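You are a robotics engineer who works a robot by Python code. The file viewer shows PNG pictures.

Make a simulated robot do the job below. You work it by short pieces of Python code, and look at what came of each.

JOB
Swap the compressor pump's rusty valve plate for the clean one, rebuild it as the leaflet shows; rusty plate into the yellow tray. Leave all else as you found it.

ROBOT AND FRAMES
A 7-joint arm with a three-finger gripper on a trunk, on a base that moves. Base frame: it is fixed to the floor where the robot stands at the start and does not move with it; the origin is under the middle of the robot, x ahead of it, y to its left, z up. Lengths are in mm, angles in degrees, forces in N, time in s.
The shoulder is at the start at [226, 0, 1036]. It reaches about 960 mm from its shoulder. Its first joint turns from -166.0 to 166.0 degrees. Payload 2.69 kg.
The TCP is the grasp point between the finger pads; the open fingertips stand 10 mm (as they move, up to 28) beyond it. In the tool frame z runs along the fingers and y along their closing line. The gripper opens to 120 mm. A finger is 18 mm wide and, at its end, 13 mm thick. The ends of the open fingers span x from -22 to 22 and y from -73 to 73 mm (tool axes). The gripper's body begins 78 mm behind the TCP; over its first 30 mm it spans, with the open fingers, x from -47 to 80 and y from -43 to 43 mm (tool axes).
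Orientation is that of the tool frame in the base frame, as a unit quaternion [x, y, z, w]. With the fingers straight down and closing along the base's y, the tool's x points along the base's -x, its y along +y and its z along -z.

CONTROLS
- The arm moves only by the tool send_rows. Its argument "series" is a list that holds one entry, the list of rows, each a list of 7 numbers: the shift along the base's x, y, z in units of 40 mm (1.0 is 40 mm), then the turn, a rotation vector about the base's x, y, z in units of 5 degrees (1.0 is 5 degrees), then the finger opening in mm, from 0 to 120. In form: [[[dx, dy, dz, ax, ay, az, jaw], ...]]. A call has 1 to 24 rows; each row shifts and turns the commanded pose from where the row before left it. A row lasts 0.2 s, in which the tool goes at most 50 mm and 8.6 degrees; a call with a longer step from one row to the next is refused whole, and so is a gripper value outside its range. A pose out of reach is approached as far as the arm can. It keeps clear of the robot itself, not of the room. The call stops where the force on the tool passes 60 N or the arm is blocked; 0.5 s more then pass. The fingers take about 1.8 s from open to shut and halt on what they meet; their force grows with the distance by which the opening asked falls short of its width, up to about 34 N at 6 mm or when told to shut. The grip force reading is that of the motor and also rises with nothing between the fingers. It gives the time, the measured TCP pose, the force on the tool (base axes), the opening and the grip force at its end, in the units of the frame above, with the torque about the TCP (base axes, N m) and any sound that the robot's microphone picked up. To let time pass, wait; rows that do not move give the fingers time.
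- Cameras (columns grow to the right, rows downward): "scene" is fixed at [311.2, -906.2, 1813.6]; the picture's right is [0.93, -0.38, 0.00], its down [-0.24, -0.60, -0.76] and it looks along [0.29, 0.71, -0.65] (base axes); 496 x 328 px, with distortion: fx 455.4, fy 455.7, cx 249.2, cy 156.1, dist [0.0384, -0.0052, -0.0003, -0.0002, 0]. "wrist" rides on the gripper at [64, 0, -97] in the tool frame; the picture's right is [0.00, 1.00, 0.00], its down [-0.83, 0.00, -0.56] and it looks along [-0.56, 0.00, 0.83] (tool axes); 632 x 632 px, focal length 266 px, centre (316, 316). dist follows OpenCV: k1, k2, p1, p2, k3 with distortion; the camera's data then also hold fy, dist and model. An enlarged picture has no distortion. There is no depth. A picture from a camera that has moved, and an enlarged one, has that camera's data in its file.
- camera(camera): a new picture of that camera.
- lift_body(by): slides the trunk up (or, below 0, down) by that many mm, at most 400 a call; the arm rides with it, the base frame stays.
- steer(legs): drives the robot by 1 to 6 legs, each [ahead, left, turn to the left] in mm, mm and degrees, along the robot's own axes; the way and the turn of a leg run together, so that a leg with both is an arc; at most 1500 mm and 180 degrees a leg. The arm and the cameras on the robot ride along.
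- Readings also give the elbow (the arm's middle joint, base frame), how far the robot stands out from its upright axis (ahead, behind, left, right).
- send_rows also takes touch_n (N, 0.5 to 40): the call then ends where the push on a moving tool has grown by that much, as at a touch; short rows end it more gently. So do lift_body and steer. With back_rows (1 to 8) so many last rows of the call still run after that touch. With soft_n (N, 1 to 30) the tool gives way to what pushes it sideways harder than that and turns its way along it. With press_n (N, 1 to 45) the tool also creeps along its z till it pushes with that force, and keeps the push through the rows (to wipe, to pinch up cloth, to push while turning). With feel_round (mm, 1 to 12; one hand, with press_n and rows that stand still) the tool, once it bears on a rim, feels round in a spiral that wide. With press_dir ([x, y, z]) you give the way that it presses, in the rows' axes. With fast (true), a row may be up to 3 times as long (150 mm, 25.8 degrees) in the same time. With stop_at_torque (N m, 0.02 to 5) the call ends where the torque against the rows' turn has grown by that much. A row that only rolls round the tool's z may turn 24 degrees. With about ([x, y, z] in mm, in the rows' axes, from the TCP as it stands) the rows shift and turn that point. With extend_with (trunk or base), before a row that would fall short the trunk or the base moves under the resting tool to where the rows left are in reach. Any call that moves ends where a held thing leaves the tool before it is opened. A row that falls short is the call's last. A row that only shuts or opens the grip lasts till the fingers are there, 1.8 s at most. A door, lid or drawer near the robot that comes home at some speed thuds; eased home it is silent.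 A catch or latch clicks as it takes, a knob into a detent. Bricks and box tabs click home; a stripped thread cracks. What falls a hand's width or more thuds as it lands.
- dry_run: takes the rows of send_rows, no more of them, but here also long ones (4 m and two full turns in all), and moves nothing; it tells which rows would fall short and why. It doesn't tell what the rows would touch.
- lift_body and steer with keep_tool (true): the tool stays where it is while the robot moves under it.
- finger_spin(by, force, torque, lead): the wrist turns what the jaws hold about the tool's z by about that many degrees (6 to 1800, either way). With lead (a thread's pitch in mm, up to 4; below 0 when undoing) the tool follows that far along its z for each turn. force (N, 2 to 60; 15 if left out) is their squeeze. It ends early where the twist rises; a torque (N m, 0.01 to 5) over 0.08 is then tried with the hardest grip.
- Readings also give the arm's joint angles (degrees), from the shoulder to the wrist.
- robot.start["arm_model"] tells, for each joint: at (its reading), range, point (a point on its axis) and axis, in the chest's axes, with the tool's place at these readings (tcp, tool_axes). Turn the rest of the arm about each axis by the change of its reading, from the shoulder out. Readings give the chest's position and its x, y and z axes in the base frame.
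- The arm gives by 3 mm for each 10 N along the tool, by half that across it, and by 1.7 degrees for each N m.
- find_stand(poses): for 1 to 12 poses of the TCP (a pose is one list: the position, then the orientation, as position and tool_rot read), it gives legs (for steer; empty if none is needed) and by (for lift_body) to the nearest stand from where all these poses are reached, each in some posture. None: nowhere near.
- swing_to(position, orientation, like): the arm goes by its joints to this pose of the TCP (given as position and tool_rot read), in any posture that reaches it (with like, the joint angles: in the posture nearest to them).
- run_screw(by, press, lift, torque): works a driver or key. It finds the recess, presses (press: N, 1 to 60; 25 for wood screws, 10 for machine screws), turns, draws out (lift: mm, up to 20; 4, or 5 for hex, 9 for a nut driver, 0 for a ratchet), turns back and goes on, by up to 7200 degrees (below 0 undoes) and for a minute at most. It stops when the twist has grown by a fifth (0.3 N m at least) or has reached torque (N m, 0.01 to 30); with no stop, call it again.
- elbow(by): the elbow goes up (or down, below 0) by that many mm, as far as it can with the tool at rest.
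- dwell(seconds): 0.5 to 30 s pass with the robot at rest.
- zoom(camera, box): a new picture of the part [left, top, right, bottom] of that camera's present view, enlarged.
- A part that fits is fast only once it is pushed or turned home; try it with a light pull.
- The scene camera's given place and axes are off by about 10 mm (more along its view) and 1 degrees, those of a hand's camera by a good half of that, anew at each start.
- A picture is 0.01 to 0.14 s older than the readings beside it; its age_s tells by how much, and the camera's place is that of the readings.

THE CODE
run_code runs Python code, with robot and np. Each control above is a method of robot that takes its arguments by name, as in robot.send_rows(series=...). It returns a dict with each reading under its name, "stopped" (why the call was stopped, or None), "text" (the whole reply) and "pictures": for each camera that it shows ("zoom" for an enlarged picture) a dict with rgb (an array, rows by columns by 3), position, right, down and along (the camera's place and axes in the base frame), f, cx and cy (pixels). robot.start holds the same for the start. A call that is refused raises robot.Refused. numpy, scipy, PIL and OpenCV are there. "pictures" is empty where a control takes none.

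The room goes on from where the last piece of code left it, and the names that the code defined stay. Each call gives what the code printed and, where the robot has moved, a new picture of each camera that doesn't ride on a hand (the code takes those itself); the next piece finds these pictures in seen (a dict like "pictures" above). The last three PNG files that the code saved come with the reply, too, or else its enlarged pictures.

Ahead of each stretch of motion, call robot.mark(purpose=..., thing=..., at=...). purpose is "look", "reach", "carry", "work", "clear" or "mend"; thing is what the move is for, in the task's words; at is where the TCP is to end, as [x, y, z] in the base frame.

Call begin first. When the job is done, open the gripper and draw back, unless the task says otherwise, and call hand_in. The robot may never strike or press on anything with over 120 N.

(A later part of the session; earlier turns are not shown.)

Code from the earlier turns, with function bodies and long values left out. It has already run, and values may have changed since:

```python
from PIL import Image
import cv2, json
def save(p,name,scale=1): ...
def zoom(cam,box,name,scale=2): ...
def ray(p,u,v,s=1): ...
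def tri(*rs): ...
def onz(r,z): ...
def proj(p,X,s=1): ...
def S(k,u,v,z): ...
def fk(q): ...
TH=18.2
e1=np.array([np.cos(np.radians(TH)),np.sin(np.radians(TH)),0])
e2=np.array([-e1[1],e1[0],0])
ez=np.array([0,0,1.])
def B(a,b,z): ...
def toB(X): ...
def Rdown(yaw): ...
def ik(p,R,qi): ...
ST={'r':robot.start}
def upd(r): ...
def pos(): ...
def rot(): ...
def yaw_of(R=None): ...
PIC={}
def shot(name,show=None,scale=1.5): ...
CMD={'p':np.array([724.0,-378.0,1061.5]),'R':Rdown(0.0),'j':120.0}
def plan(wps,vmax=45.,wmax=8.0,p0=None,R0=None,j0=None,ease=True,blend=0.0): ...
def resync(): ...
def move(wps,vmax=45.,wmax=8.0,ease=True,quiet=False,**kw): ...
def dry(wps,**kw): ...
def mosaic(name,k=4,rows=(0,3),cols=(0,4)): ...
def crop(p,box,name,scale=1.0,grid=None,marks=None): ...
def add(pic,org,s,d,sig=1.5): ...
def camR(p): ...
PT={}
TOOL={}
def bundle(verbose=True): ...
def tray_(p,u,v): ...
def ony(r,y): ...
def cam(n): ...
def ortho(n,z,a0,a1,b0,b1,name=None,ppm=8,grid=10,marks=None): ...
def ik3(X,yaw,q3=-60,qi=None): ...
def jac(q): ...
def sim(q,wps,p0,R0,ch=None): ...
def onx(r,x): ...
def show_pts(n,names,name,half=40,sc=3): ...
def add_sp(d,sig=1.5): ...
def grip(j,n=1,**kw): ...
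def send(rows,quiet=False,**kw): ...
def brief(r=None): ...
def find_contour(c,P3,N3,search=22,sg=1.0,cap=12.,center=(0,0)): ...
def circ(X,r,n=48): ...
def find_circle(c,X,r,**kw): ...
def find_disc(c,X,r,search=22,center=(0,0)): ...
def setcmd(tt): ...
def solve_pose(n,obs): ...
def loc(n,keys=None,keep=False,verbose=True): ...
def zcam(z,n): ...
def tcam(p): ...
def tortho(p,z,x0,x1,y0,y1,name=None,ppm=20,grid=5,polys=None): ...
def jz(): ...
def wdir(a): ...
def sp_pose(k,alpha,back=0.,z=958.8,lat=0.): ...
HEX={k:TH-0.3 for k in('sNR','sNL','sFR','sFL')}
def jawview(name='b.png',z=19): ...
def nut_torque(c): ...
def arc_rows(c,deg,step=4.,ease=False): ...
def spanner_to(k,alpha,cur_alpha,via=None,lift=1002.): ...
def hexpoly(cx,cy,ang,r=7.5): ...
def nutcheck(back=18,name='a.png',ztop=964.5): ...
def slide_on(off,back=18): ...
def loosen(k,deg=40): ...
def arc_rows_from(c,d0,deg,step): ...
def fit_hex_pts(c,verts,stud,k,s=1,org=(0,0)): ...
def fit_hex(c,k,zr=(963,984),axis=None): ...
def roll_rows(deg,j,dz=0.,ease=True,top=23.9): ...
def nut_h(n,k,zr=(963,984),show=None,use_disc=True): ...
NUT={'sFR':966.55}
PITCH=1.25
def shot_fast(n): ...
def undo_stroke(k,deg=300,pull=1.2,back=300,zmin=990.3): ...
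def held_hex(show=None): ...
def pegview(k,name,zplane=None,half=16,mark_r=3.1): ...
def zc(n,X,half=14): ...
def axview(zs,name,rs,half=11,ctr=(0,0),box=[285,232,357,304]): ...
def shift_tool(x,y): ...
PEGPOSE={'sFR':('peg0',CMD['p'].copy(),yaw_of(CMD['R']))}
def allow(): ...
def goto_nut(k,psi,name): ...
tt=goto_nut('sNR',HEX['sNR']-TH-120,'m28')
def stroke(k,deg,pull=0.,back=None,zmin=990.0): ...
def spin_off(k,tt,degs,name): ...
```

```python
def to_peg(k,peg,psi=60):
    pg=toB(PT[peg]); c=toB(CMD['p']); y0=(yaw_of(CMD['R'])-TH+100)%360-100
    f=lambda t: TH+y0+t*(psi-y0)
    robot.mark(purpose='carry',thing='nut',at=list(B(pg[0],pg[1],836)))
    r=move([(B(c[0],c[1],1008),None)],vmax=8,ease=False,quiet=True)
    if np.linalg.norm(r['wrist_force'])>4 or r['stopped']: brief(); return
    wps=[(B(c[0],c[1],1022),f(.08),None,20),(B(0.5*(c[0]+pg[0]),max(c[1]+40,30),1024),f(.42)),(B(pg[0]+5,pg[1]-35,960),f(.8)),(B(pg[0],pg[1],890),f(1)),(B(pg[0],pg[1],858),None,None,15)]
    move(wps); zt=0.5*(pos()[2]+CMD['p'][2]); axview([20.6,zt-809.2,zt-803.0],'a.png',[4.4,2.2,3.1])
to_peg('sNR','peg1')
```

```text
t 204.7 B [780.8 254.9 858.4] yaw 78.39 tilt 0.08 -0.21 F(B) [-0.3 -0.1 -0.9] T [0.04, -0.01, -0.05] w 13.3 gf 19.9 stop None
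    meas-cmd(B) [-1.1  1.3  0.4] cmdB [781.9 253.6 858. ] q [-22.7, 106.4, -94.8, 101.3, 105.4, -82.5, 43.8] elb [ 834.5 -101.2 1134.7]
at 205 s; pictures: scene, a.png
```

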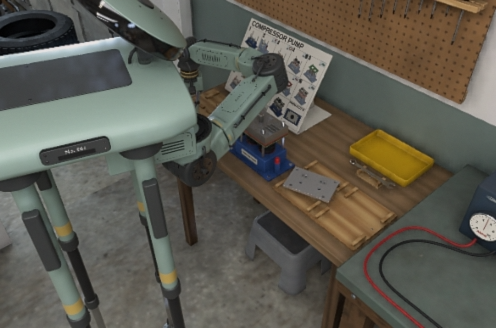

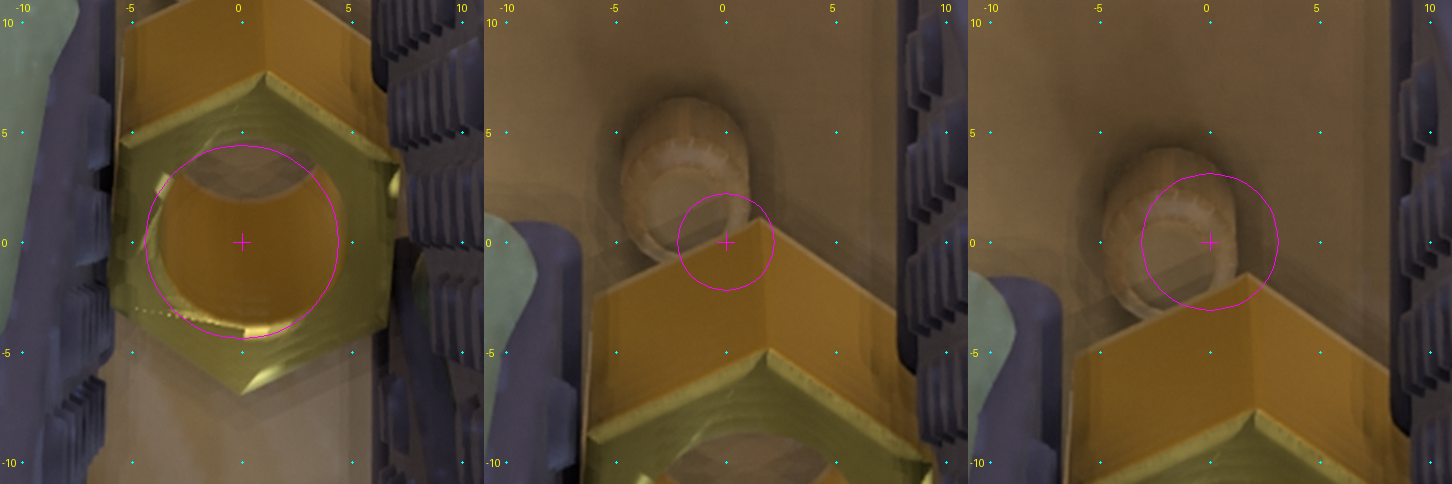

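```python
def drop_on_peg(k,peg,dx,dy,name='a.png'):
    p=shift_tool(dx,dy); p[2]=843
    move([(p,None)],vmax=7,ease=False,quiet=True)
    p[2]=831.5; r=move([(p,None)],vmax=2.9,ease=False,touch_n=2.5)
    PEGPOSE[k]=(peg,CMD['p'].copy(),yaw_of(CMD['R'])); axview([20],name,[4.4])
    return pos()[2]<838.3
ok=drop_on_peg('sNR','peg1',0.7,-2.0)
if ok:
    robot.mark(purpose='clear',thing='nut near right',at=list(CMD['p']+[0,0,25]))
    grip(22,quiet=True)
    robot.mark(purpose='reach',thing='nut far left',at=list(PT['sFL']*[1,1,0]+[0,0,990]))
    tt=goto_nut('sFL',HEX['sFL']-TH-60,'m30'); print(allow()); crop(PIC['m30'],(0,0,2528,1896),'b.png',0.4,200); print(nut_h('m30','sFL',(963,967)))
```

```text
t 206.9 B [781.6 252.1 837.3] yaw 78.39 tilt 0.08 -0.21 F(B) [-0.2 -1.2  0.6] T [0.02, 0.0, 0.01] w 13.3 gf 19.7 stop stopped in row 4: the force on the tool changed by as much as was asked; the commanded pose now lies on the row's line, as far along as the tool got
    meas-cmd(B) [-1.6  0.1  0. ] cmdB [783.2 252.  837.3] q [-22.4, 104.5, -96.2, 102.0, 103.1, -81.3, 44.2] elb [ 836.6 -101.4 1121.9]
t 211.5 B [861.7  -7.  998.9] yaw -4.47 tilt -0.11 0.04 F(B) [ 0.7 -0.2  0.2] T [-0.02, 0.01, 0.01] w 21.4 gf 0.1 stop None
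    meas-cmd(B) [-1.7  0.9 -1.1] cmdB [ 863.4   -7.9 1000. ] q [21.9, 110.6, -71.1, 114.5, 116.8, -97.4, 102.2] elb [ 764.5 -349.9 1172.2]
m30 true [862.6, -7.73, 999.69] yaw -4.33 true-cmd [-0.82, 0.21, -0.31] true-meas [ 0.9 -0.7  0.8] {'sNR': [-0.2, 0.1], 'sFR': [0.2, -0.0], 'sFL': [-0.7, -0.1], 'post': [0.5, 0.1], 'phNR': [-0.2, 0.3], 'phFR': [0.2, -0.2], 'portR': [0.3, 0.3]}
["joints allow a turn about the tool's z of: [70.0, -280.0]"]
({'z': np.float64(965.41), 'ang': np.float64(37.1), 'd': [-0.36, 0.05], 'score': np.float64(2.32)}, array([ 0.1, -0.2,  0. ]))
at 212 s; pictures: scene, a.png, b.png
```

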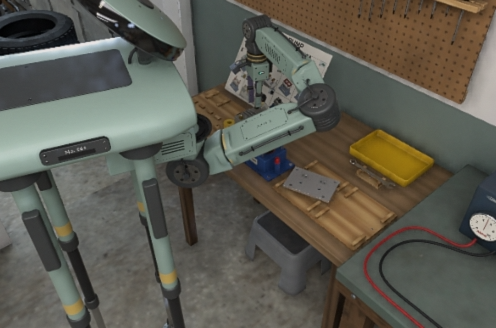

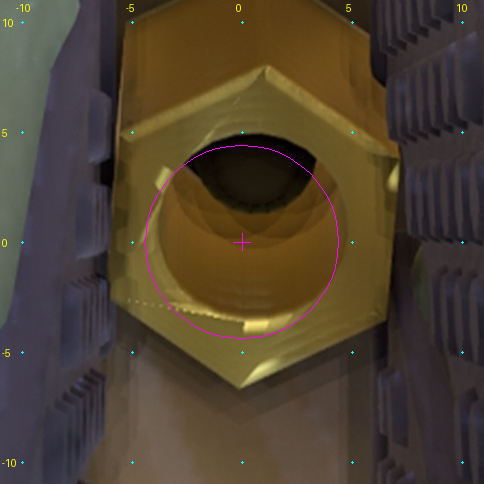

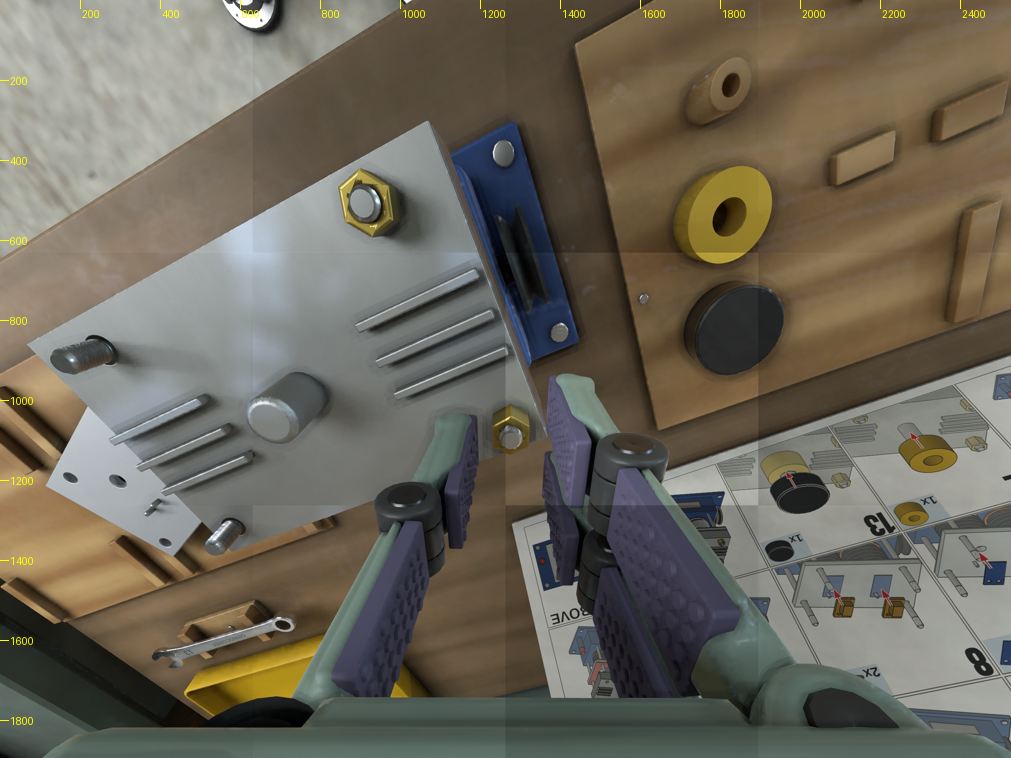

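```python
def spin_off(k,tt,degs,name):
    s=toB(PT[k]); NUT[k]=964.75
    setcmd(CMD['p']+0.6*(tt-CMD['p']))
    move([(B(s[0],s[1],990.0),None,20)],vmax=6,ease=False)
    robot.mark(purpose='work',thing='nut',at=list(B(s[0],s[1],992)))
    for i,d in enumerate(degs):
        r=stroke(k,d,pull=1.5 if i==len(degs)-1 else 0,back=300 if i else None,zmin=990. if i<2 else 989.3)
        if r is None or r['stopped'] or not(11<r['grip_width']<14.5) or np.linalg.norm(r['wrist_force'])>10: print('check'); break
    m=mosaic(name); loc(name); h=nut_h(name,k,(966,976),'a.png',use_disc=False); print(h); return h
spin_off('sFL',tt,[256,300,300,300,308],'m31');
```

```text
t 212.6 B [863.1  -6.4 992.2] yaw -4.47 tilt -0.07 0.15 F(B) [-0.3  0.1 -0.1] T [0.0, -0.01, 0.0] w 20.4 gf 0.1 stop None
    meas-cmd(B) [-0.3  1.5  2.2] cmdB [863.4  -7.9 990. ] q [21.9, 110.0, -71.9, 115.1, 116.0, -96.8, 102.4] elb [ 767.3 -350.3 1168.4]
sFL top 965.6 t 216.0 w 11.8 F [-3.3  1.2 -3.7] Tz -0.02 m-c [-0.6 -0.3  0.6] q7 -151.1 elbz 1124.5 None []
sFL top 966.7 t 223.9 w 11.8 F [-0.4 -0.3 -0.5] Tz -0.03 m-c [-1.7  0.4  0.7] q7 -150.9 elbz 1128.9 None []
sFL top 967.7 t 232.3 w 13.3 F [-0.8 -0.6 -0.7] Tz 0.03 m-c [0.4 1.2 0.7] q7 -150.6 elbz 1125.6 None []
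sFL top 968.8 t 240.5 w 12.3 F [-0.3 -0.3 -2.8] Tz -0.01 m-c [-0.1  0.5  1.9] q7 -150.8 elbz 1128.3 None []
sFL top 969.8 t 248.3 w 12.3 F [-1.2  0.1  0.3] Tz 0.0 m-c [1.  0.7 2.1] q7 -159.7 elbz 1141.5 None []
m31 true [863.48, -7.68, 995.0] yaw -100.10 true-cmd [0.06, 0.26, 2.67] true-meas [-0.9 -0.4  0.6] {'sNL': [-0.2, 0.3], 'post': [0.0, -0.1]}
({'z': np.float64(970.33), 'ang': np.float64(3.0), 'd': [0.18, -0.33], 'score': np.float64(2.26)}, None)
at 248 s; pictures: scene, a.png
```

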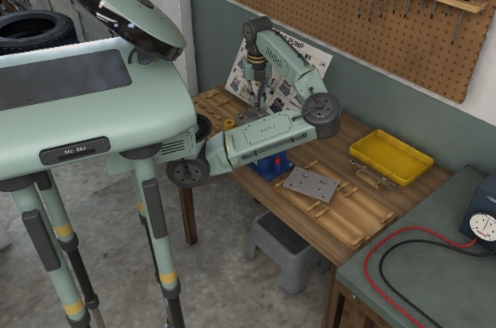

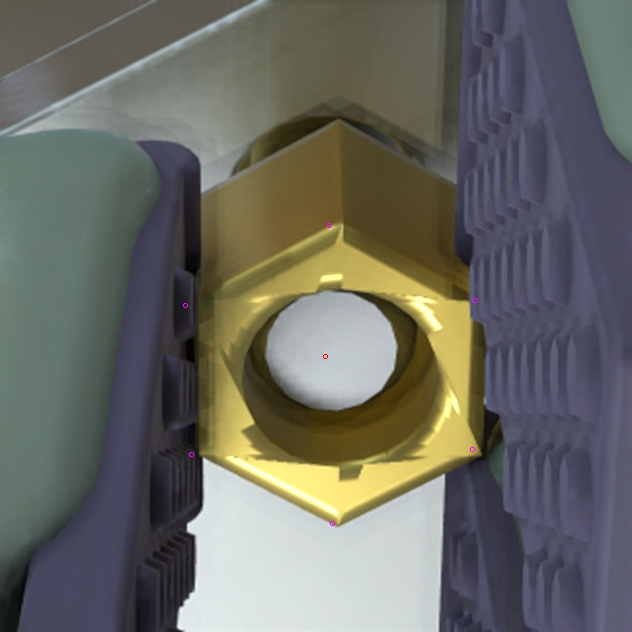

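```python
setcmd(CMD['p']+B(0,0.2,1.3))
to_peg('sFL','peg2')
```

```text
t 255.8 B [782.8 304.2 857.6] yaw 78.39 tilt -0.07 -0.15 F(B) [0.5 0.  0.2] T [0.0, -0.02, 0.0] w 12.3 gf 18.8 stop None
    meas-cmd(B) [ 0.5  0.2 -0.4] cmdB [782.2 304.  858. ] q [-30.6, 105.2, -96.3, 91.3, 105.3, -83.7, 41.7] elb [ 823.6  -52.8 1122.7]
at 256 s; pictures: scene, a.png
```

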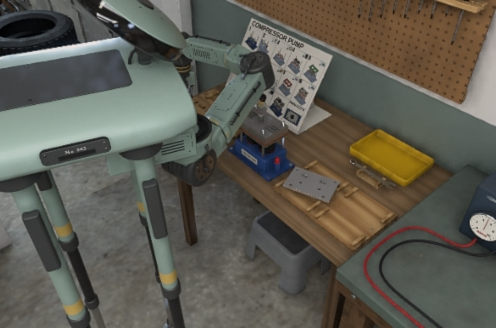

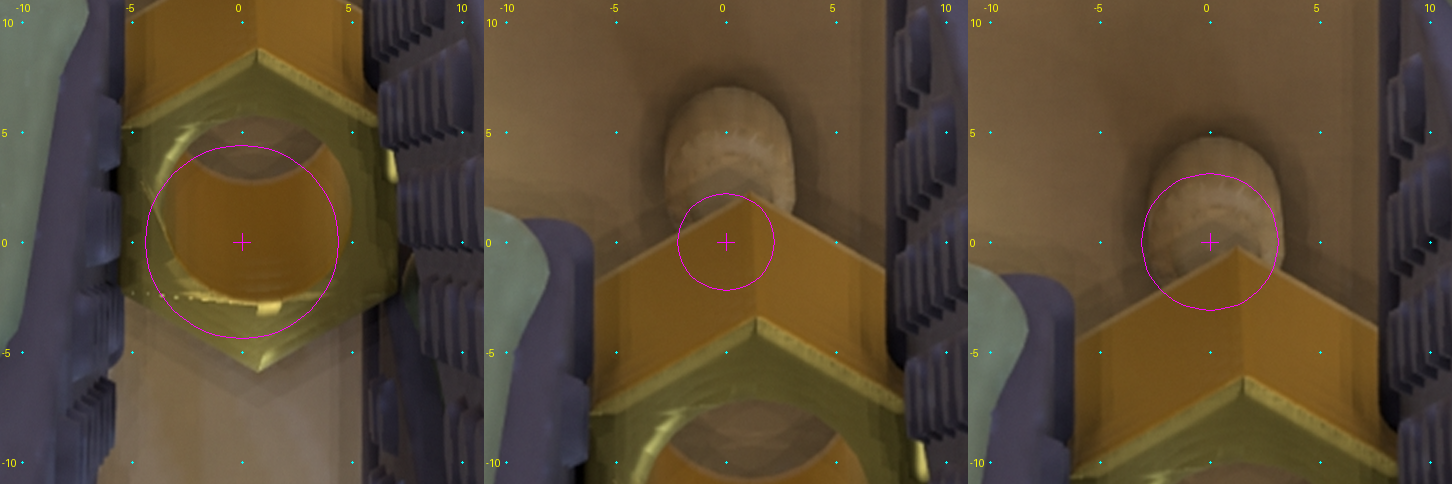

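```python
drop_on_peg('sFL','peg2',1.3,-0.5)
if pos()[2]<840.5:
    robot.mark(purpose='clear',thing='nut far left',at=list(CMD['p']+[0,0,25]))
    grip(22,quiet=True)
    robot.mark(purpose='reach',thing='nut near left',at=list(PT['sNL']*[1,1,0]+[0,0,990]))
    print(fit_hex(cam('m30'),'sNL',(963,967)),HEX['sNL']-TH)
    tt=goto_nut('sNL',HEX['sNL']-TH-60,'m32'); print(allow()); crop(PIC['m32'],(0,0,2528,1896),'b.png',0.4,200); print(nut_h('m32','sNL',(963,967)))
```

```text
t 258.0 B [782.6 301.8 839.2] yaw 78.39 tilt -0.07 -0.15 F(B) [ 0.4 -1.   0.6] T [0.0, -0.01, -0.02] w 12.3 gf 19.1 stop stopped in row 3: the force on the tool changed by as much as was asked; the commanded pose now lies on the row's line, as far along as the tool got
    meas-cmd(B) [ 0.6 -0.9  0. ] cmdB [782.  302.6 839.2] q [-30.5, 104.2, -98.0, 92.3, 104.1, -81.9, 42.3] elb [ 828.5  -52.5 1117.6]
{'z': np.float64(965.92), 'ang': np.float64(38.9), 'd': [-0.04, 0.22], 'score': np.float64(2.41)} 36.7
t 262.3 B [ 786.5  -20.  1000.6] yaw -4.93 tilt -0.15 -0.07 F(B) [-0.5  0.3  0.9] T [0.01, 0.02, 0.01] w 21.5 gf 0.1 stop None
    meas-cmd(B) [-0.7 -1.5  0.6] cmdB [ 787.2  -18.4 1000. ] q [27.4, 111.8, -64.7, 126.7, 122.7, -95.6, 110.9] elb [ 746.1 -373.7 1181.8]
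m32 true [787.55, -19.37, 1000.6] yaw -4.88 true-cmd [0.33, -0.93, 0.6] true-meas [ 1.   0.6 -0. ] {'sNL': [-0.3, 0.6], 'sNR': [0.6, -0.4], 'post': [0.1, -0.3], 'phNL': [-0.1, 0.3], 'phNR': [-0.4, 0.1], 'phFR': [0.1, -0.5], 'portR': [0.1, 0.2]}
["joints allow a turn about the tool's z of: [60.0, -290.0]"]
({'z': np.float64(965.26), 'ang': np.float64(39.8), 'd': [-0.03, -0.16], 'score': np.float64(2.41)}, array([-0.1,  0.2,  0. ]))
at 262 s; pictures: scene, a.png, b.png
```

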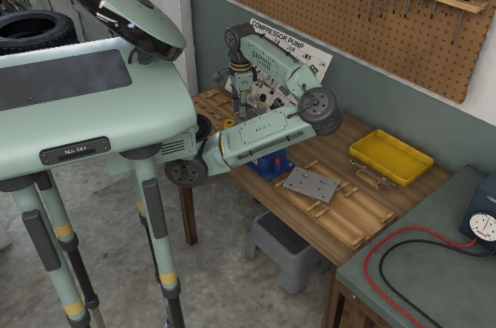

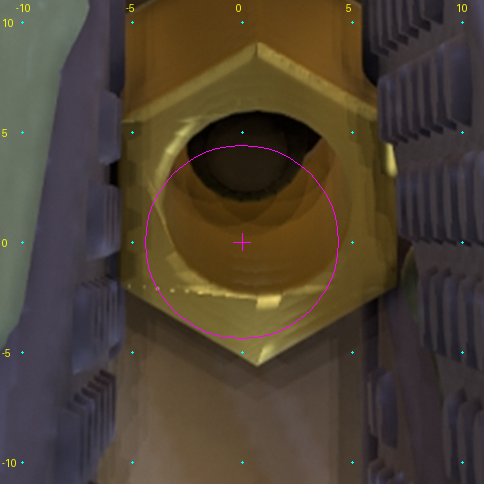

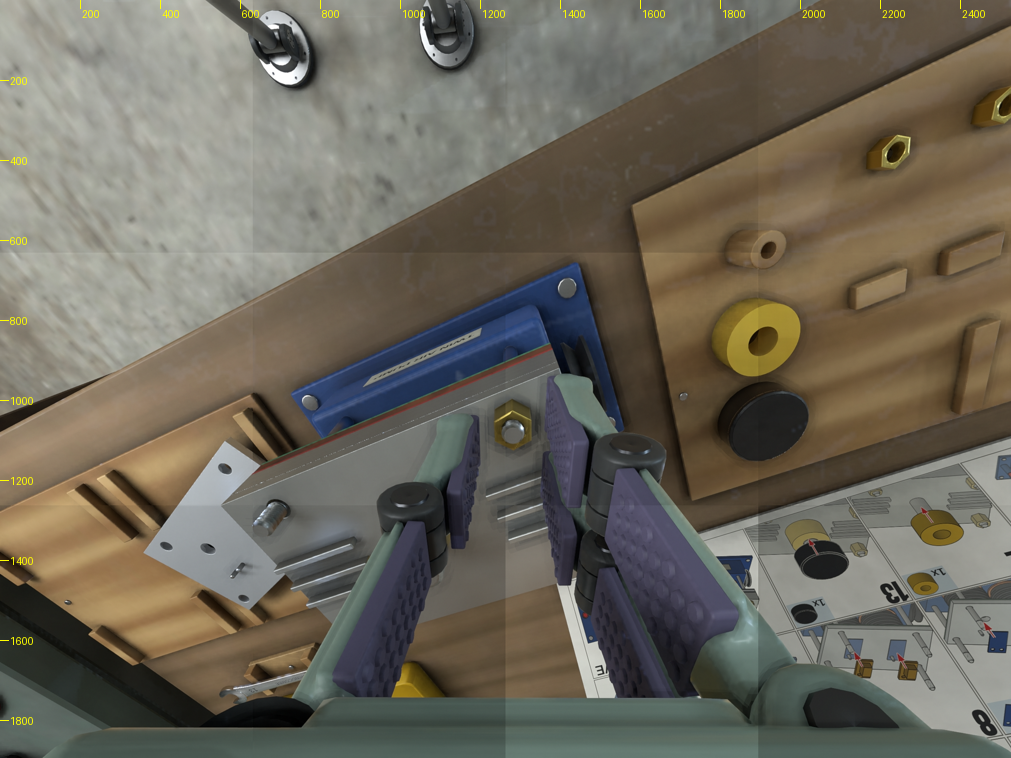

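```python
h=spin_off('sNL',tt,[264,300,300,300,302],'m33')
```

```text
t 263.2 B [787.3 -18.2 990.6] yaw -4.93 tilt -0.15 -0.07 F(B) [ 0.  -0.2  0.6] T [0.0, -0.02, 0.0] w 20.4 gf 0.1 stop None
    meas-cmd(B) [0.1 0.2 0.6] cmdB [787.2 -18.4 990. ] q [27.2, 111.2, -65.8, 127.7, 121.7, -94.6, 111.4] elb [ 747.3 -374.1 1177. ]
sNL top 965.7 t 266.8 w 12.2 F [-1.8  1.4 -0.5] Tz 0.0 m-c [0.4 1.1 1. ] q7 -147.4 elbz 1122.9 None []
sNL top 966.7 t 275.1 w 12.2 F [-0.4 -0.1 -0.6] Tz -0.04 m-c [-0.9  0.5  0.6] q7 -147.6 elbz 1127.5 None []
sNL top 967.7 t 282.6 w 12.2 F [-1.3  0.3 -0.2] Tz 0.0 m-c [-0.1  0.6  0.9] q7 -147.8 elbz 1133.0 None []
sNL top 968.8 t 290.6 w 12.0 F [-2.6  1.8 -2.9] Tz 0.05 m-c [-0.9 -0.5  0.5] q7 -147.7 elbz 1127.1 None []
sNL top 969.8 t 300.1 w 12.0 F [-0.3 -0.4  0.1] Tz -0.04 m-c [ 0.1 -1.1  1.1] q7 -150.5 elbz 1137.5 None []
m33 true [787.05, -18.78, 994.25] yaw -99.07 true-cmd [-0.17, -0.34, 1.91] true-meas [-0.2  0.8  0.9] {'sFR': [0.0, 0.6], 'sFL': [-0.1, -0.4], 'phFR': [-0.2, -0.5]}
({'z': np.float64(973.26), 'ang': np.float64(4.5), 'd': [0.22, -0.27], 'score': np.float64(2.17)}, None)
at 300 s; pictures: scene, a.png
```

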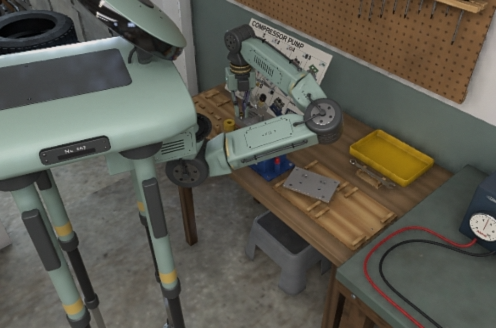

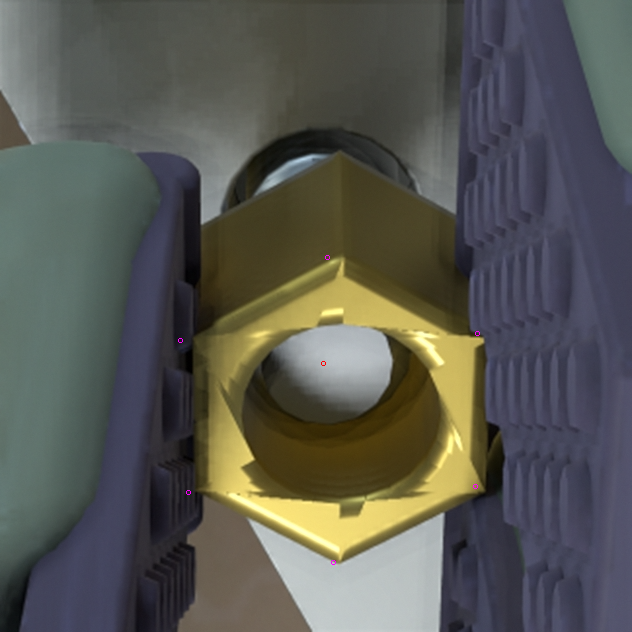

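```python
setcmd(CMD['p']+B(0,0,0.6))
to_peg('sNL','peg3'); m=mosaic('m34'); crop(m,(0,0,2528,1896),'b.png',0.4,200)
```

```text
t 307.0 B [780.9 353.6 860.1] yaw 78.23 tilt 0.25 -0.03 F(B) [0.1 1.  0. ] T [0.03, -0.01, 0.02] w 12.0 gf 18.7 stop None
    meas-cmd(B) [-1.7  0.1  2.1] cmdB [782.6 353.5 858. ] q [-38.7, 103.8, -97.4, 80.8, 104.7, -85.1, 39.7] elb [ 808.2   -6.3 1117.2]
at 307 s; pictures: scene, a.png, b.png
```

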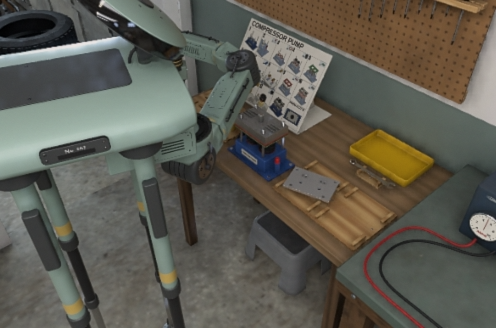

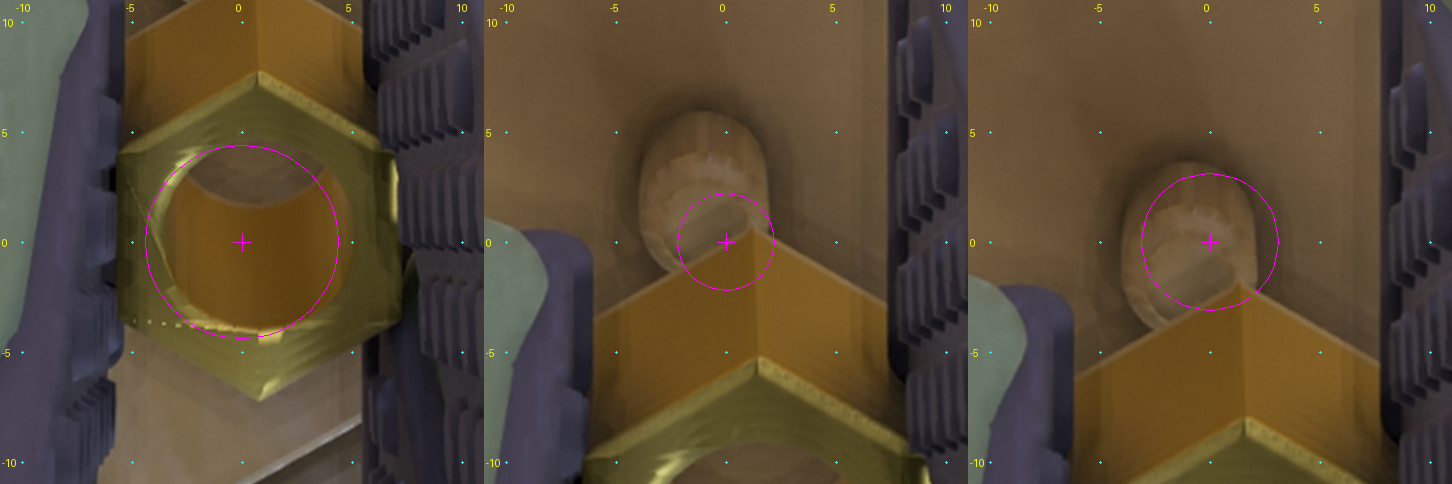

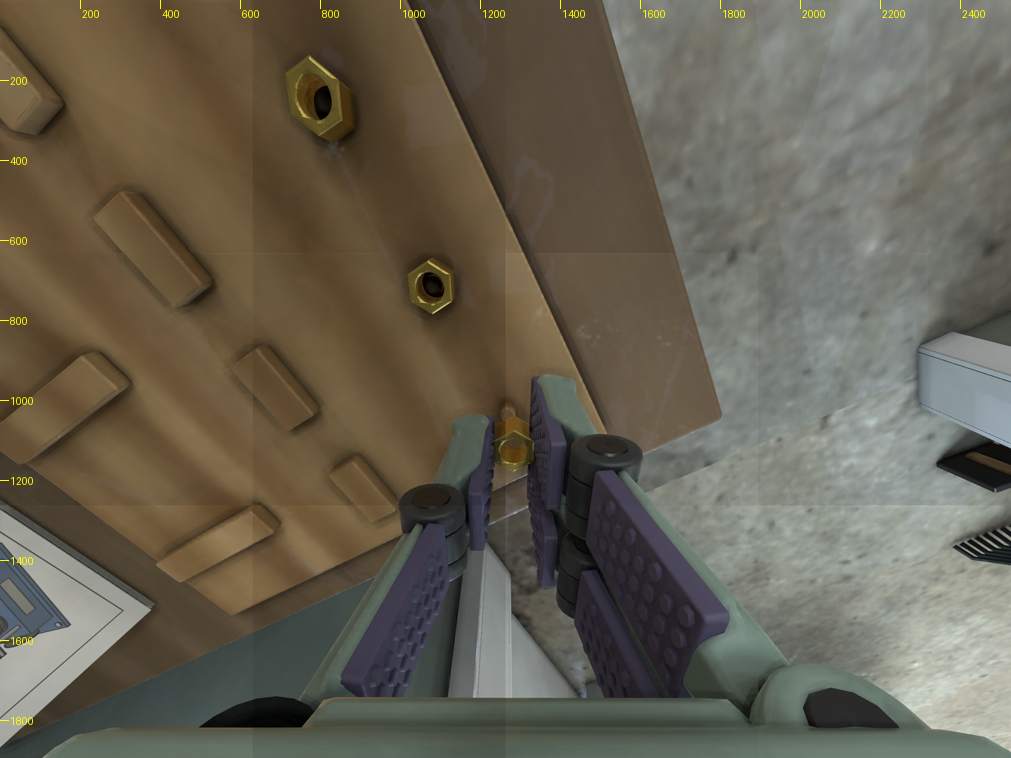

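```python
drop_on_peg('sNL','peg3',0.5,-1.5)
print(toB(tri(ray(cam('s_right'),110,290,2),ray(cam('m2'),350+564,550+101))[0]))
ortho('m2',814,735,965,-550,-190,'b.png',3.6,20)
# side face of the stack, seen square on
def side(n,name,b0=-60,b1=-30,a=None,ppm=20):
    from PIL import ImageDraw
    c=cam(n); H=int(44*ppm);W=int((b1-b0)*ppm); zz=956-(np.arange(H)+.5)/ppm; bb=b1-(np.arange(W)+.5)/ppm
    A=toB(PT['hNL']);C=toB(PT['hNR']); aa=A[0]+(bb-A[1])*(C[0]-A[0])/(C[1]-A[1])
    X=aa[None,:,None]*e1+bb[None,:,None]*e2+zz[:,None,None]*ez; uv=(proj(c,X)-.5).astype(np.float32)
    I=Image.fromarray(cv2.remap(c['rgb'],uv[...,0],uv[...,1],cv2.INTER_CUBIC)); d=ImageDraw.Draw(I)
    for z in range(914,956,2): d.line([(0,(956-z)*ppm),(8,(956-z)*ppm)],fill=(255,255,0)); d.text((10,(956-z)*ppm-5),str(z),fill=(255,255,0))
    return np.array(I)
Image.fromarray(np.hstack([side(n,'',-100,-85) for n in('m9','m10','m32','s_pump')])).save('c.png')
```

```text
t 309.3 B [783.9 352.2 837.3] yaw 78.39 tilt 0.26 -0.02 F(B) [ 0.2 -0.8  1.1] T [0.04, 0.01, 0.0] w 12.0 gf 18.5 stop stopped in row 4: the force on the tool changed by as much as was asked; the commanded pose now lies on the row's line, as far along as the tool got
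    meas-cmd(B) [ 0.3 -0.1  0. ] cmdB [783.6 352.3 837.3] q [-38.4, 102.4, -99.1, 81.5, 103.5, -83.1, 39.8] elb [ 811.2   -7.6 1106.7]
[ 760.5 -388.3  811.6]
at 309 s; pictures: scene, a.png, b.png, c.png
```

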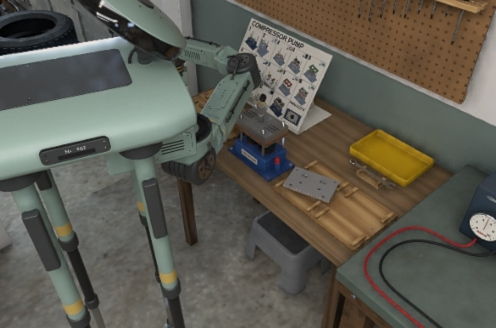

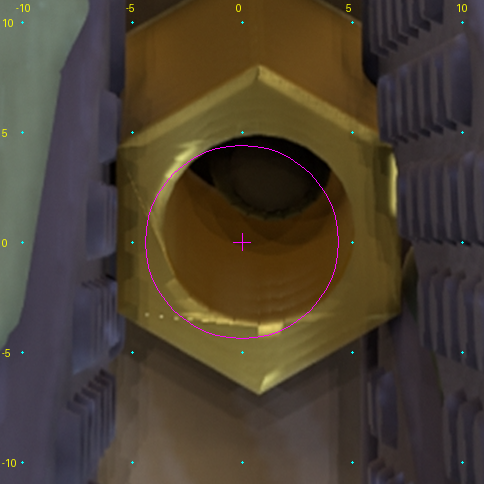

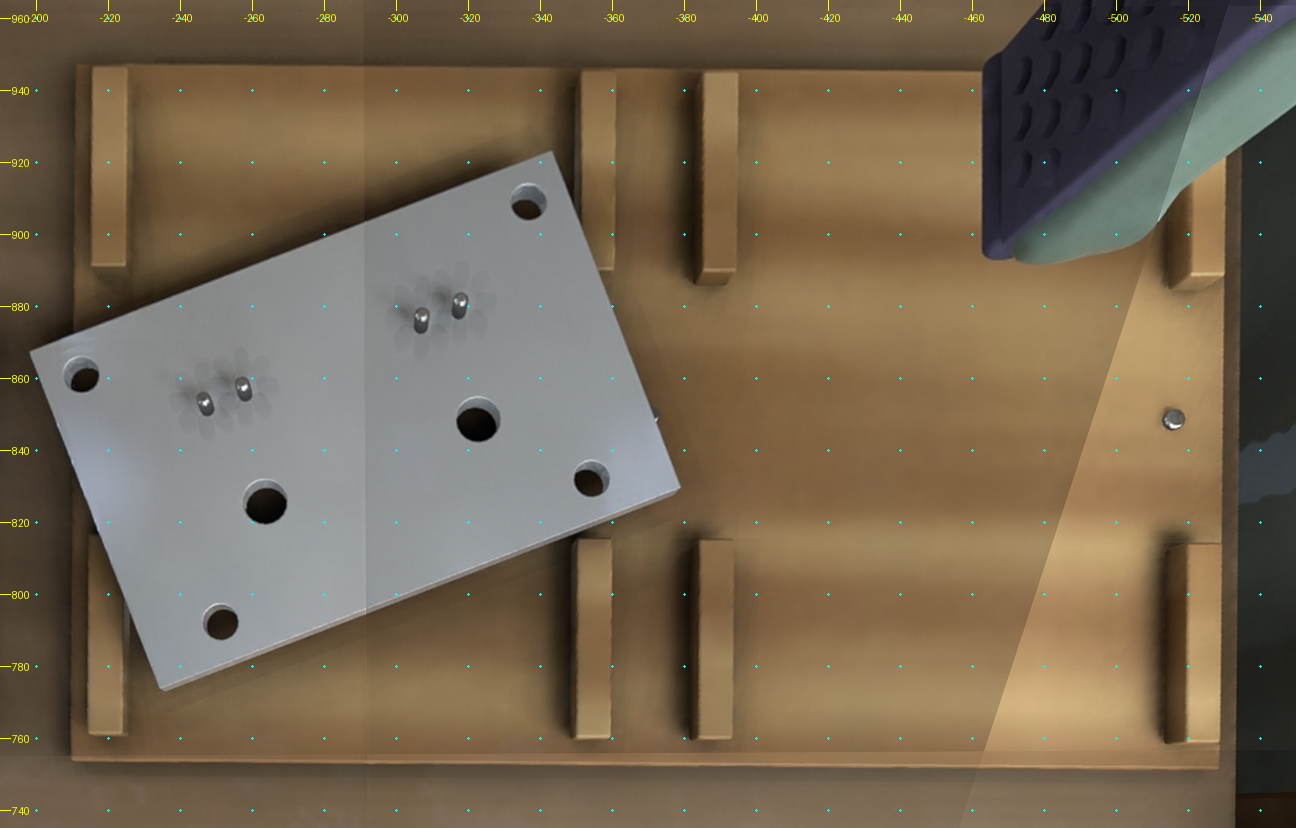

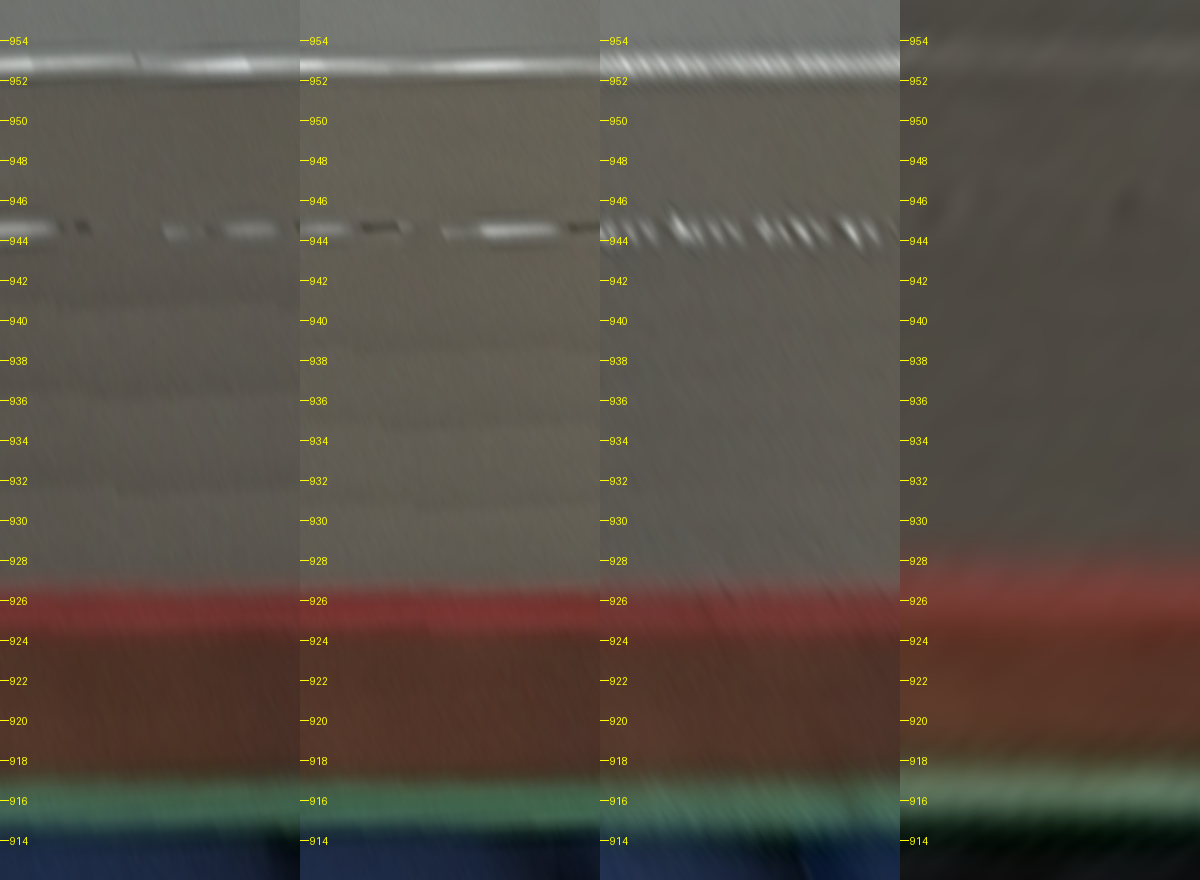

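```python
PC=toB((PT['hNL']+PT['hFR'])/2); d=toB(PT['hNL']-PT['hNR']); PY=np.degrees(np.arctan2(-d[0],d[1])); print(PC,PY)
robot.mark(purpose='clear',thing='nut near left',at=list(CMD['p']+[0,0,25]))
grip(22,quiet=True)
robot.mark(purpose='reach',thing='pump head',at=list(B(PC[0],PC[1],956)))
c=toB(CMD['p'])
move([(B(c[0],c[1],c[2]+28),None,24,15),(B(790,280,950),TH+68,50),(B(815,80,1025),TH+82,95),(B(PC[0],PC[1],1020),TH+90+PY,114),(B(PC[0],PC[1],985),None,114,18)])
m=mosaic('m35'); tt=loc('m35',keep=True); crop(m,(0,0,2528,1896),'a.png',0.45,200)
```

```text
[824.3 -72.8 952.5] -0.3977241935568618
t 313.6 B [823.1 -73.9 983.5] yaw 107.66 tilt 0.00 0.00 F(B) [ 0.2 -0.3 -0.2] T [-0.01, -0.03, 0.03] w 113.7 gf 0.1 stop None
    meas-cmd(B) [-1.2 -1.1 -1.5] cmdB [824.3 -72.8 985. ] q [34.9, 106.6, -66.3, 126.2, 117.6, -98.2, -10.7] elb [ 721.2 -413.1 1149.3]
m35 true [822.72, -73.98, 983.53] yaw 107.63 true-cmd [-1.58, -1.19, -1.47] true-meas [-0.4 -0.1  0. ] {'sNL': [-0.1, -0.5], 'sFR': [0.2, -0.0], 'sFL': [-0.6, 1.2], 'post': [0.3, -0.6]}
at 314 s; pictures: scene, a.png
```

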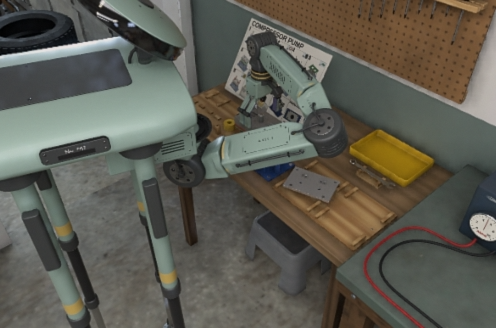

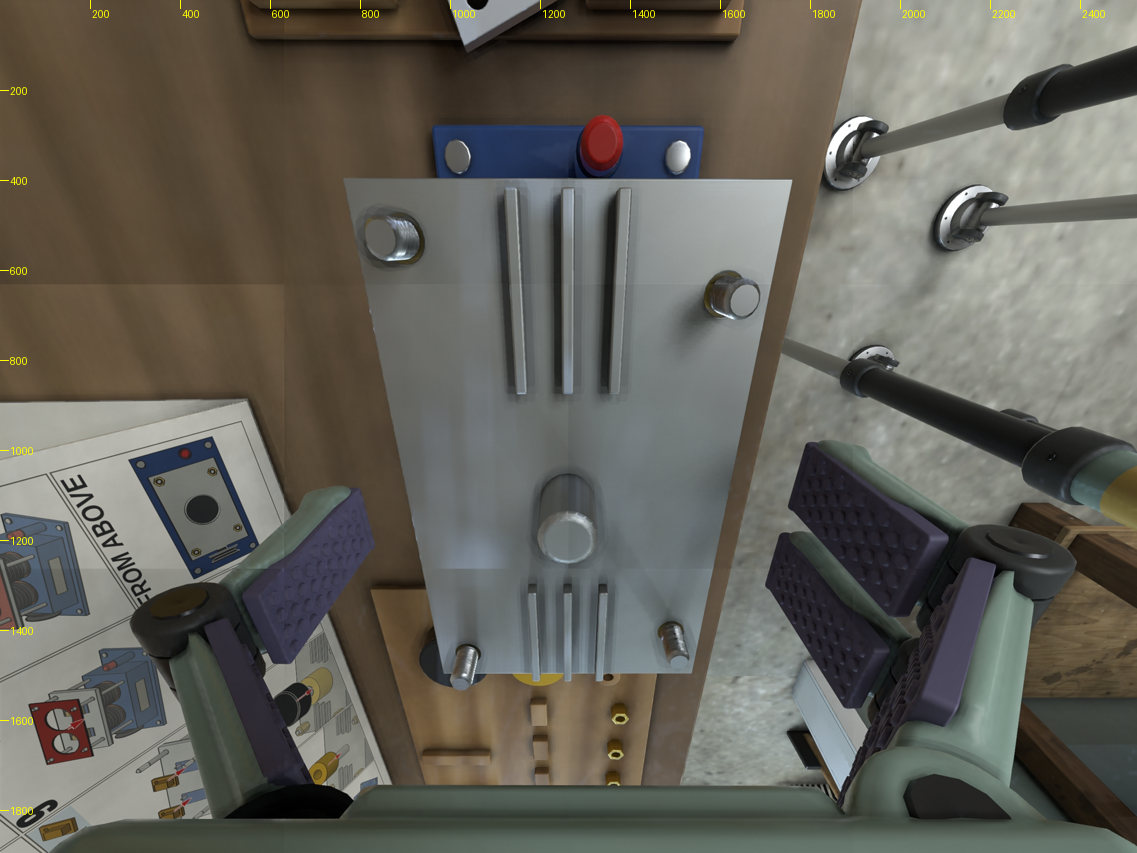

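```python
setcmd(CMD['p']+0.7*(tt-CMD['p']))
move([(B(PC[0],PC[1],956),None,108)],vmax=14,quiet=True)
grip(0)
m=mosaic('m36'); tt=loc('m36',keep=True); HEAD_GRIP=TOOL['m36']
robot.mark(purpose='carry',thing='pump head',at=list(B(917,-457,843)))
r=move([(CMD['p']+[0,0,12],None)],vmax=5,ease=False,touch_n=28)
m=mosaic('m37'); crop(m,(0,0,2528,1896),'a.png',0.45,200)
zoom('scene',[222,105,305,185],'b.png') and None
```

```text
t 315.8 B [825.4 -73.2 956.6] yaw 107.66 tilt 0.00 0.00 F(B) [-1.3  0.3  0.6] T [-0.04, 0.02, 0.01] w 97.9 gf 33.5 stop None
    ['mean force: [-0.02, 0.24, 0.11]']
    meas-cmd(B) [ 1.1 -0.4  0.6] cmdB [824.3 -72.8 956. ] q [34.6, 104.6, -69.6, 128.0, 114.1, -96.4, -10.1] elb [ 726.3 -419.3 1137.3]
m36 true [825.21, -73.06, 956.68] yaw 107.67 true-cmd [0.92, -0.26, 0.68] true-meas [-0.2  0.1  0.1] {'sNL': [0.0, -0.2], 'sFR': [-0.1, 0.0]}
t 316.9 B [824.5 -72.5 968.6] yaw 107.66 tilt -0.09 -0.07 F(B) [-0.  -0.1 -7.7] T [-0.03, 0.01, -0.02] w 97.9 gf 33.6 stop None
    meas-cmd(B) [0.2 0.3 0.6] cmdB [824.3 -72.8 968. ] q [34.5, 105.7, -68.2, 127.0, 115.8, -97.1, -10.4] elb [ 725.6 -417.  1145.1]
at 317 s; pictures: scene, a.png, b.png
```

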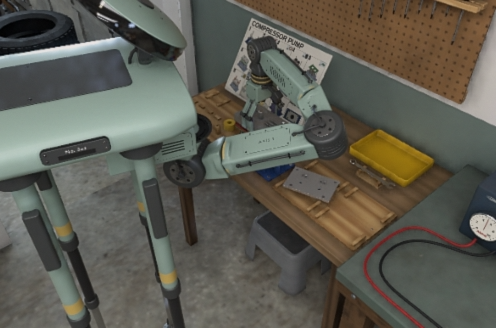

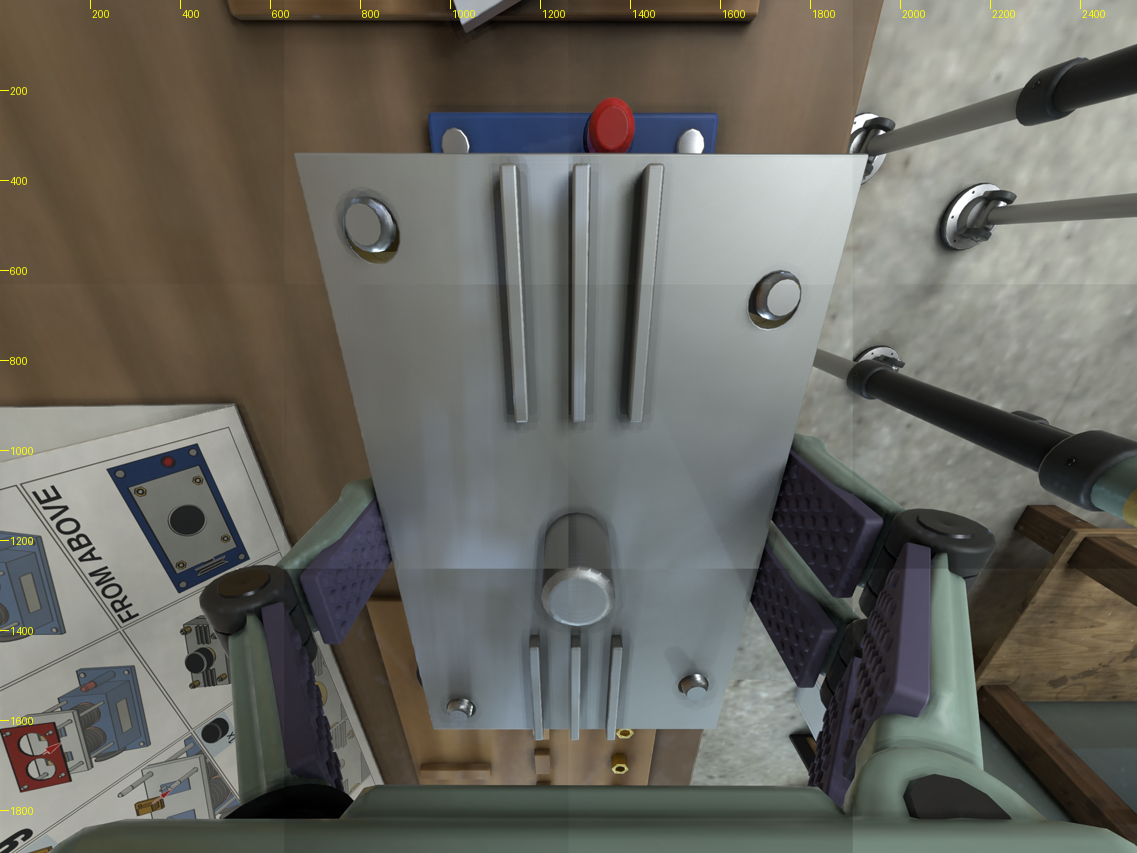

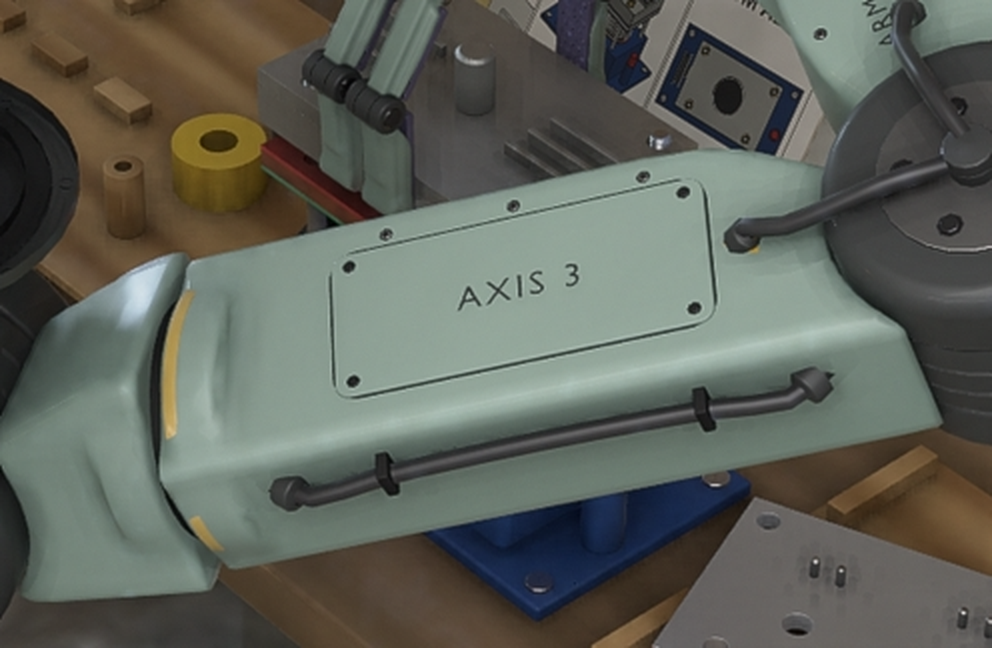

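```python
r=move([(B(PC[0],PC[1],1012),None)],vmax=12,quiet=True)
brief()
if not r['stopped']:
    move([(B(PC[0]+5,PC[1]-30,1020),None,None,25),(B(875,-280,1010),None),(B(912,-440,930),None),(B(917,-457,885),None,None,30),(B(917,-457,856),None,None,18)])
    m=mosaic('m38'); crop(m,(0,0,2528,1896),'a.png',0.45,200)
    zoom('scene',[222,105,305,185],'b.png'); zoom('scene',[315,165,415,245],'c.png')
```

```text
t 318.3 B [ 825.7  -73.  1012.3] yaw 107.66 tilt 0.00 0.00 F(B) [ 0.1 -0.  -8.2] T [-0.02, 0.0, -0.03] w 97.9 gf 33.6 stop None
t 321.6 B [ 917.9 -457.4  856.6] yaw 107.66 tilt 0.00 0.00 F(B) [-0.4  0.7 -8.1] T [0.0, 0.04, 0.0] w 97.9 gf 33.4 stop None
    meas-cmd(B) [ 0.9 -0.4  0.6] cmdB [ 917. -457.  856.] q [66.3, 95.6, -86.9, 99.1, 95.9, -92.2, -74.5] elb [ 563.4 -517.4 1076.9]
at 322 s; pictures: scene, a.png, b.png, c.png
```

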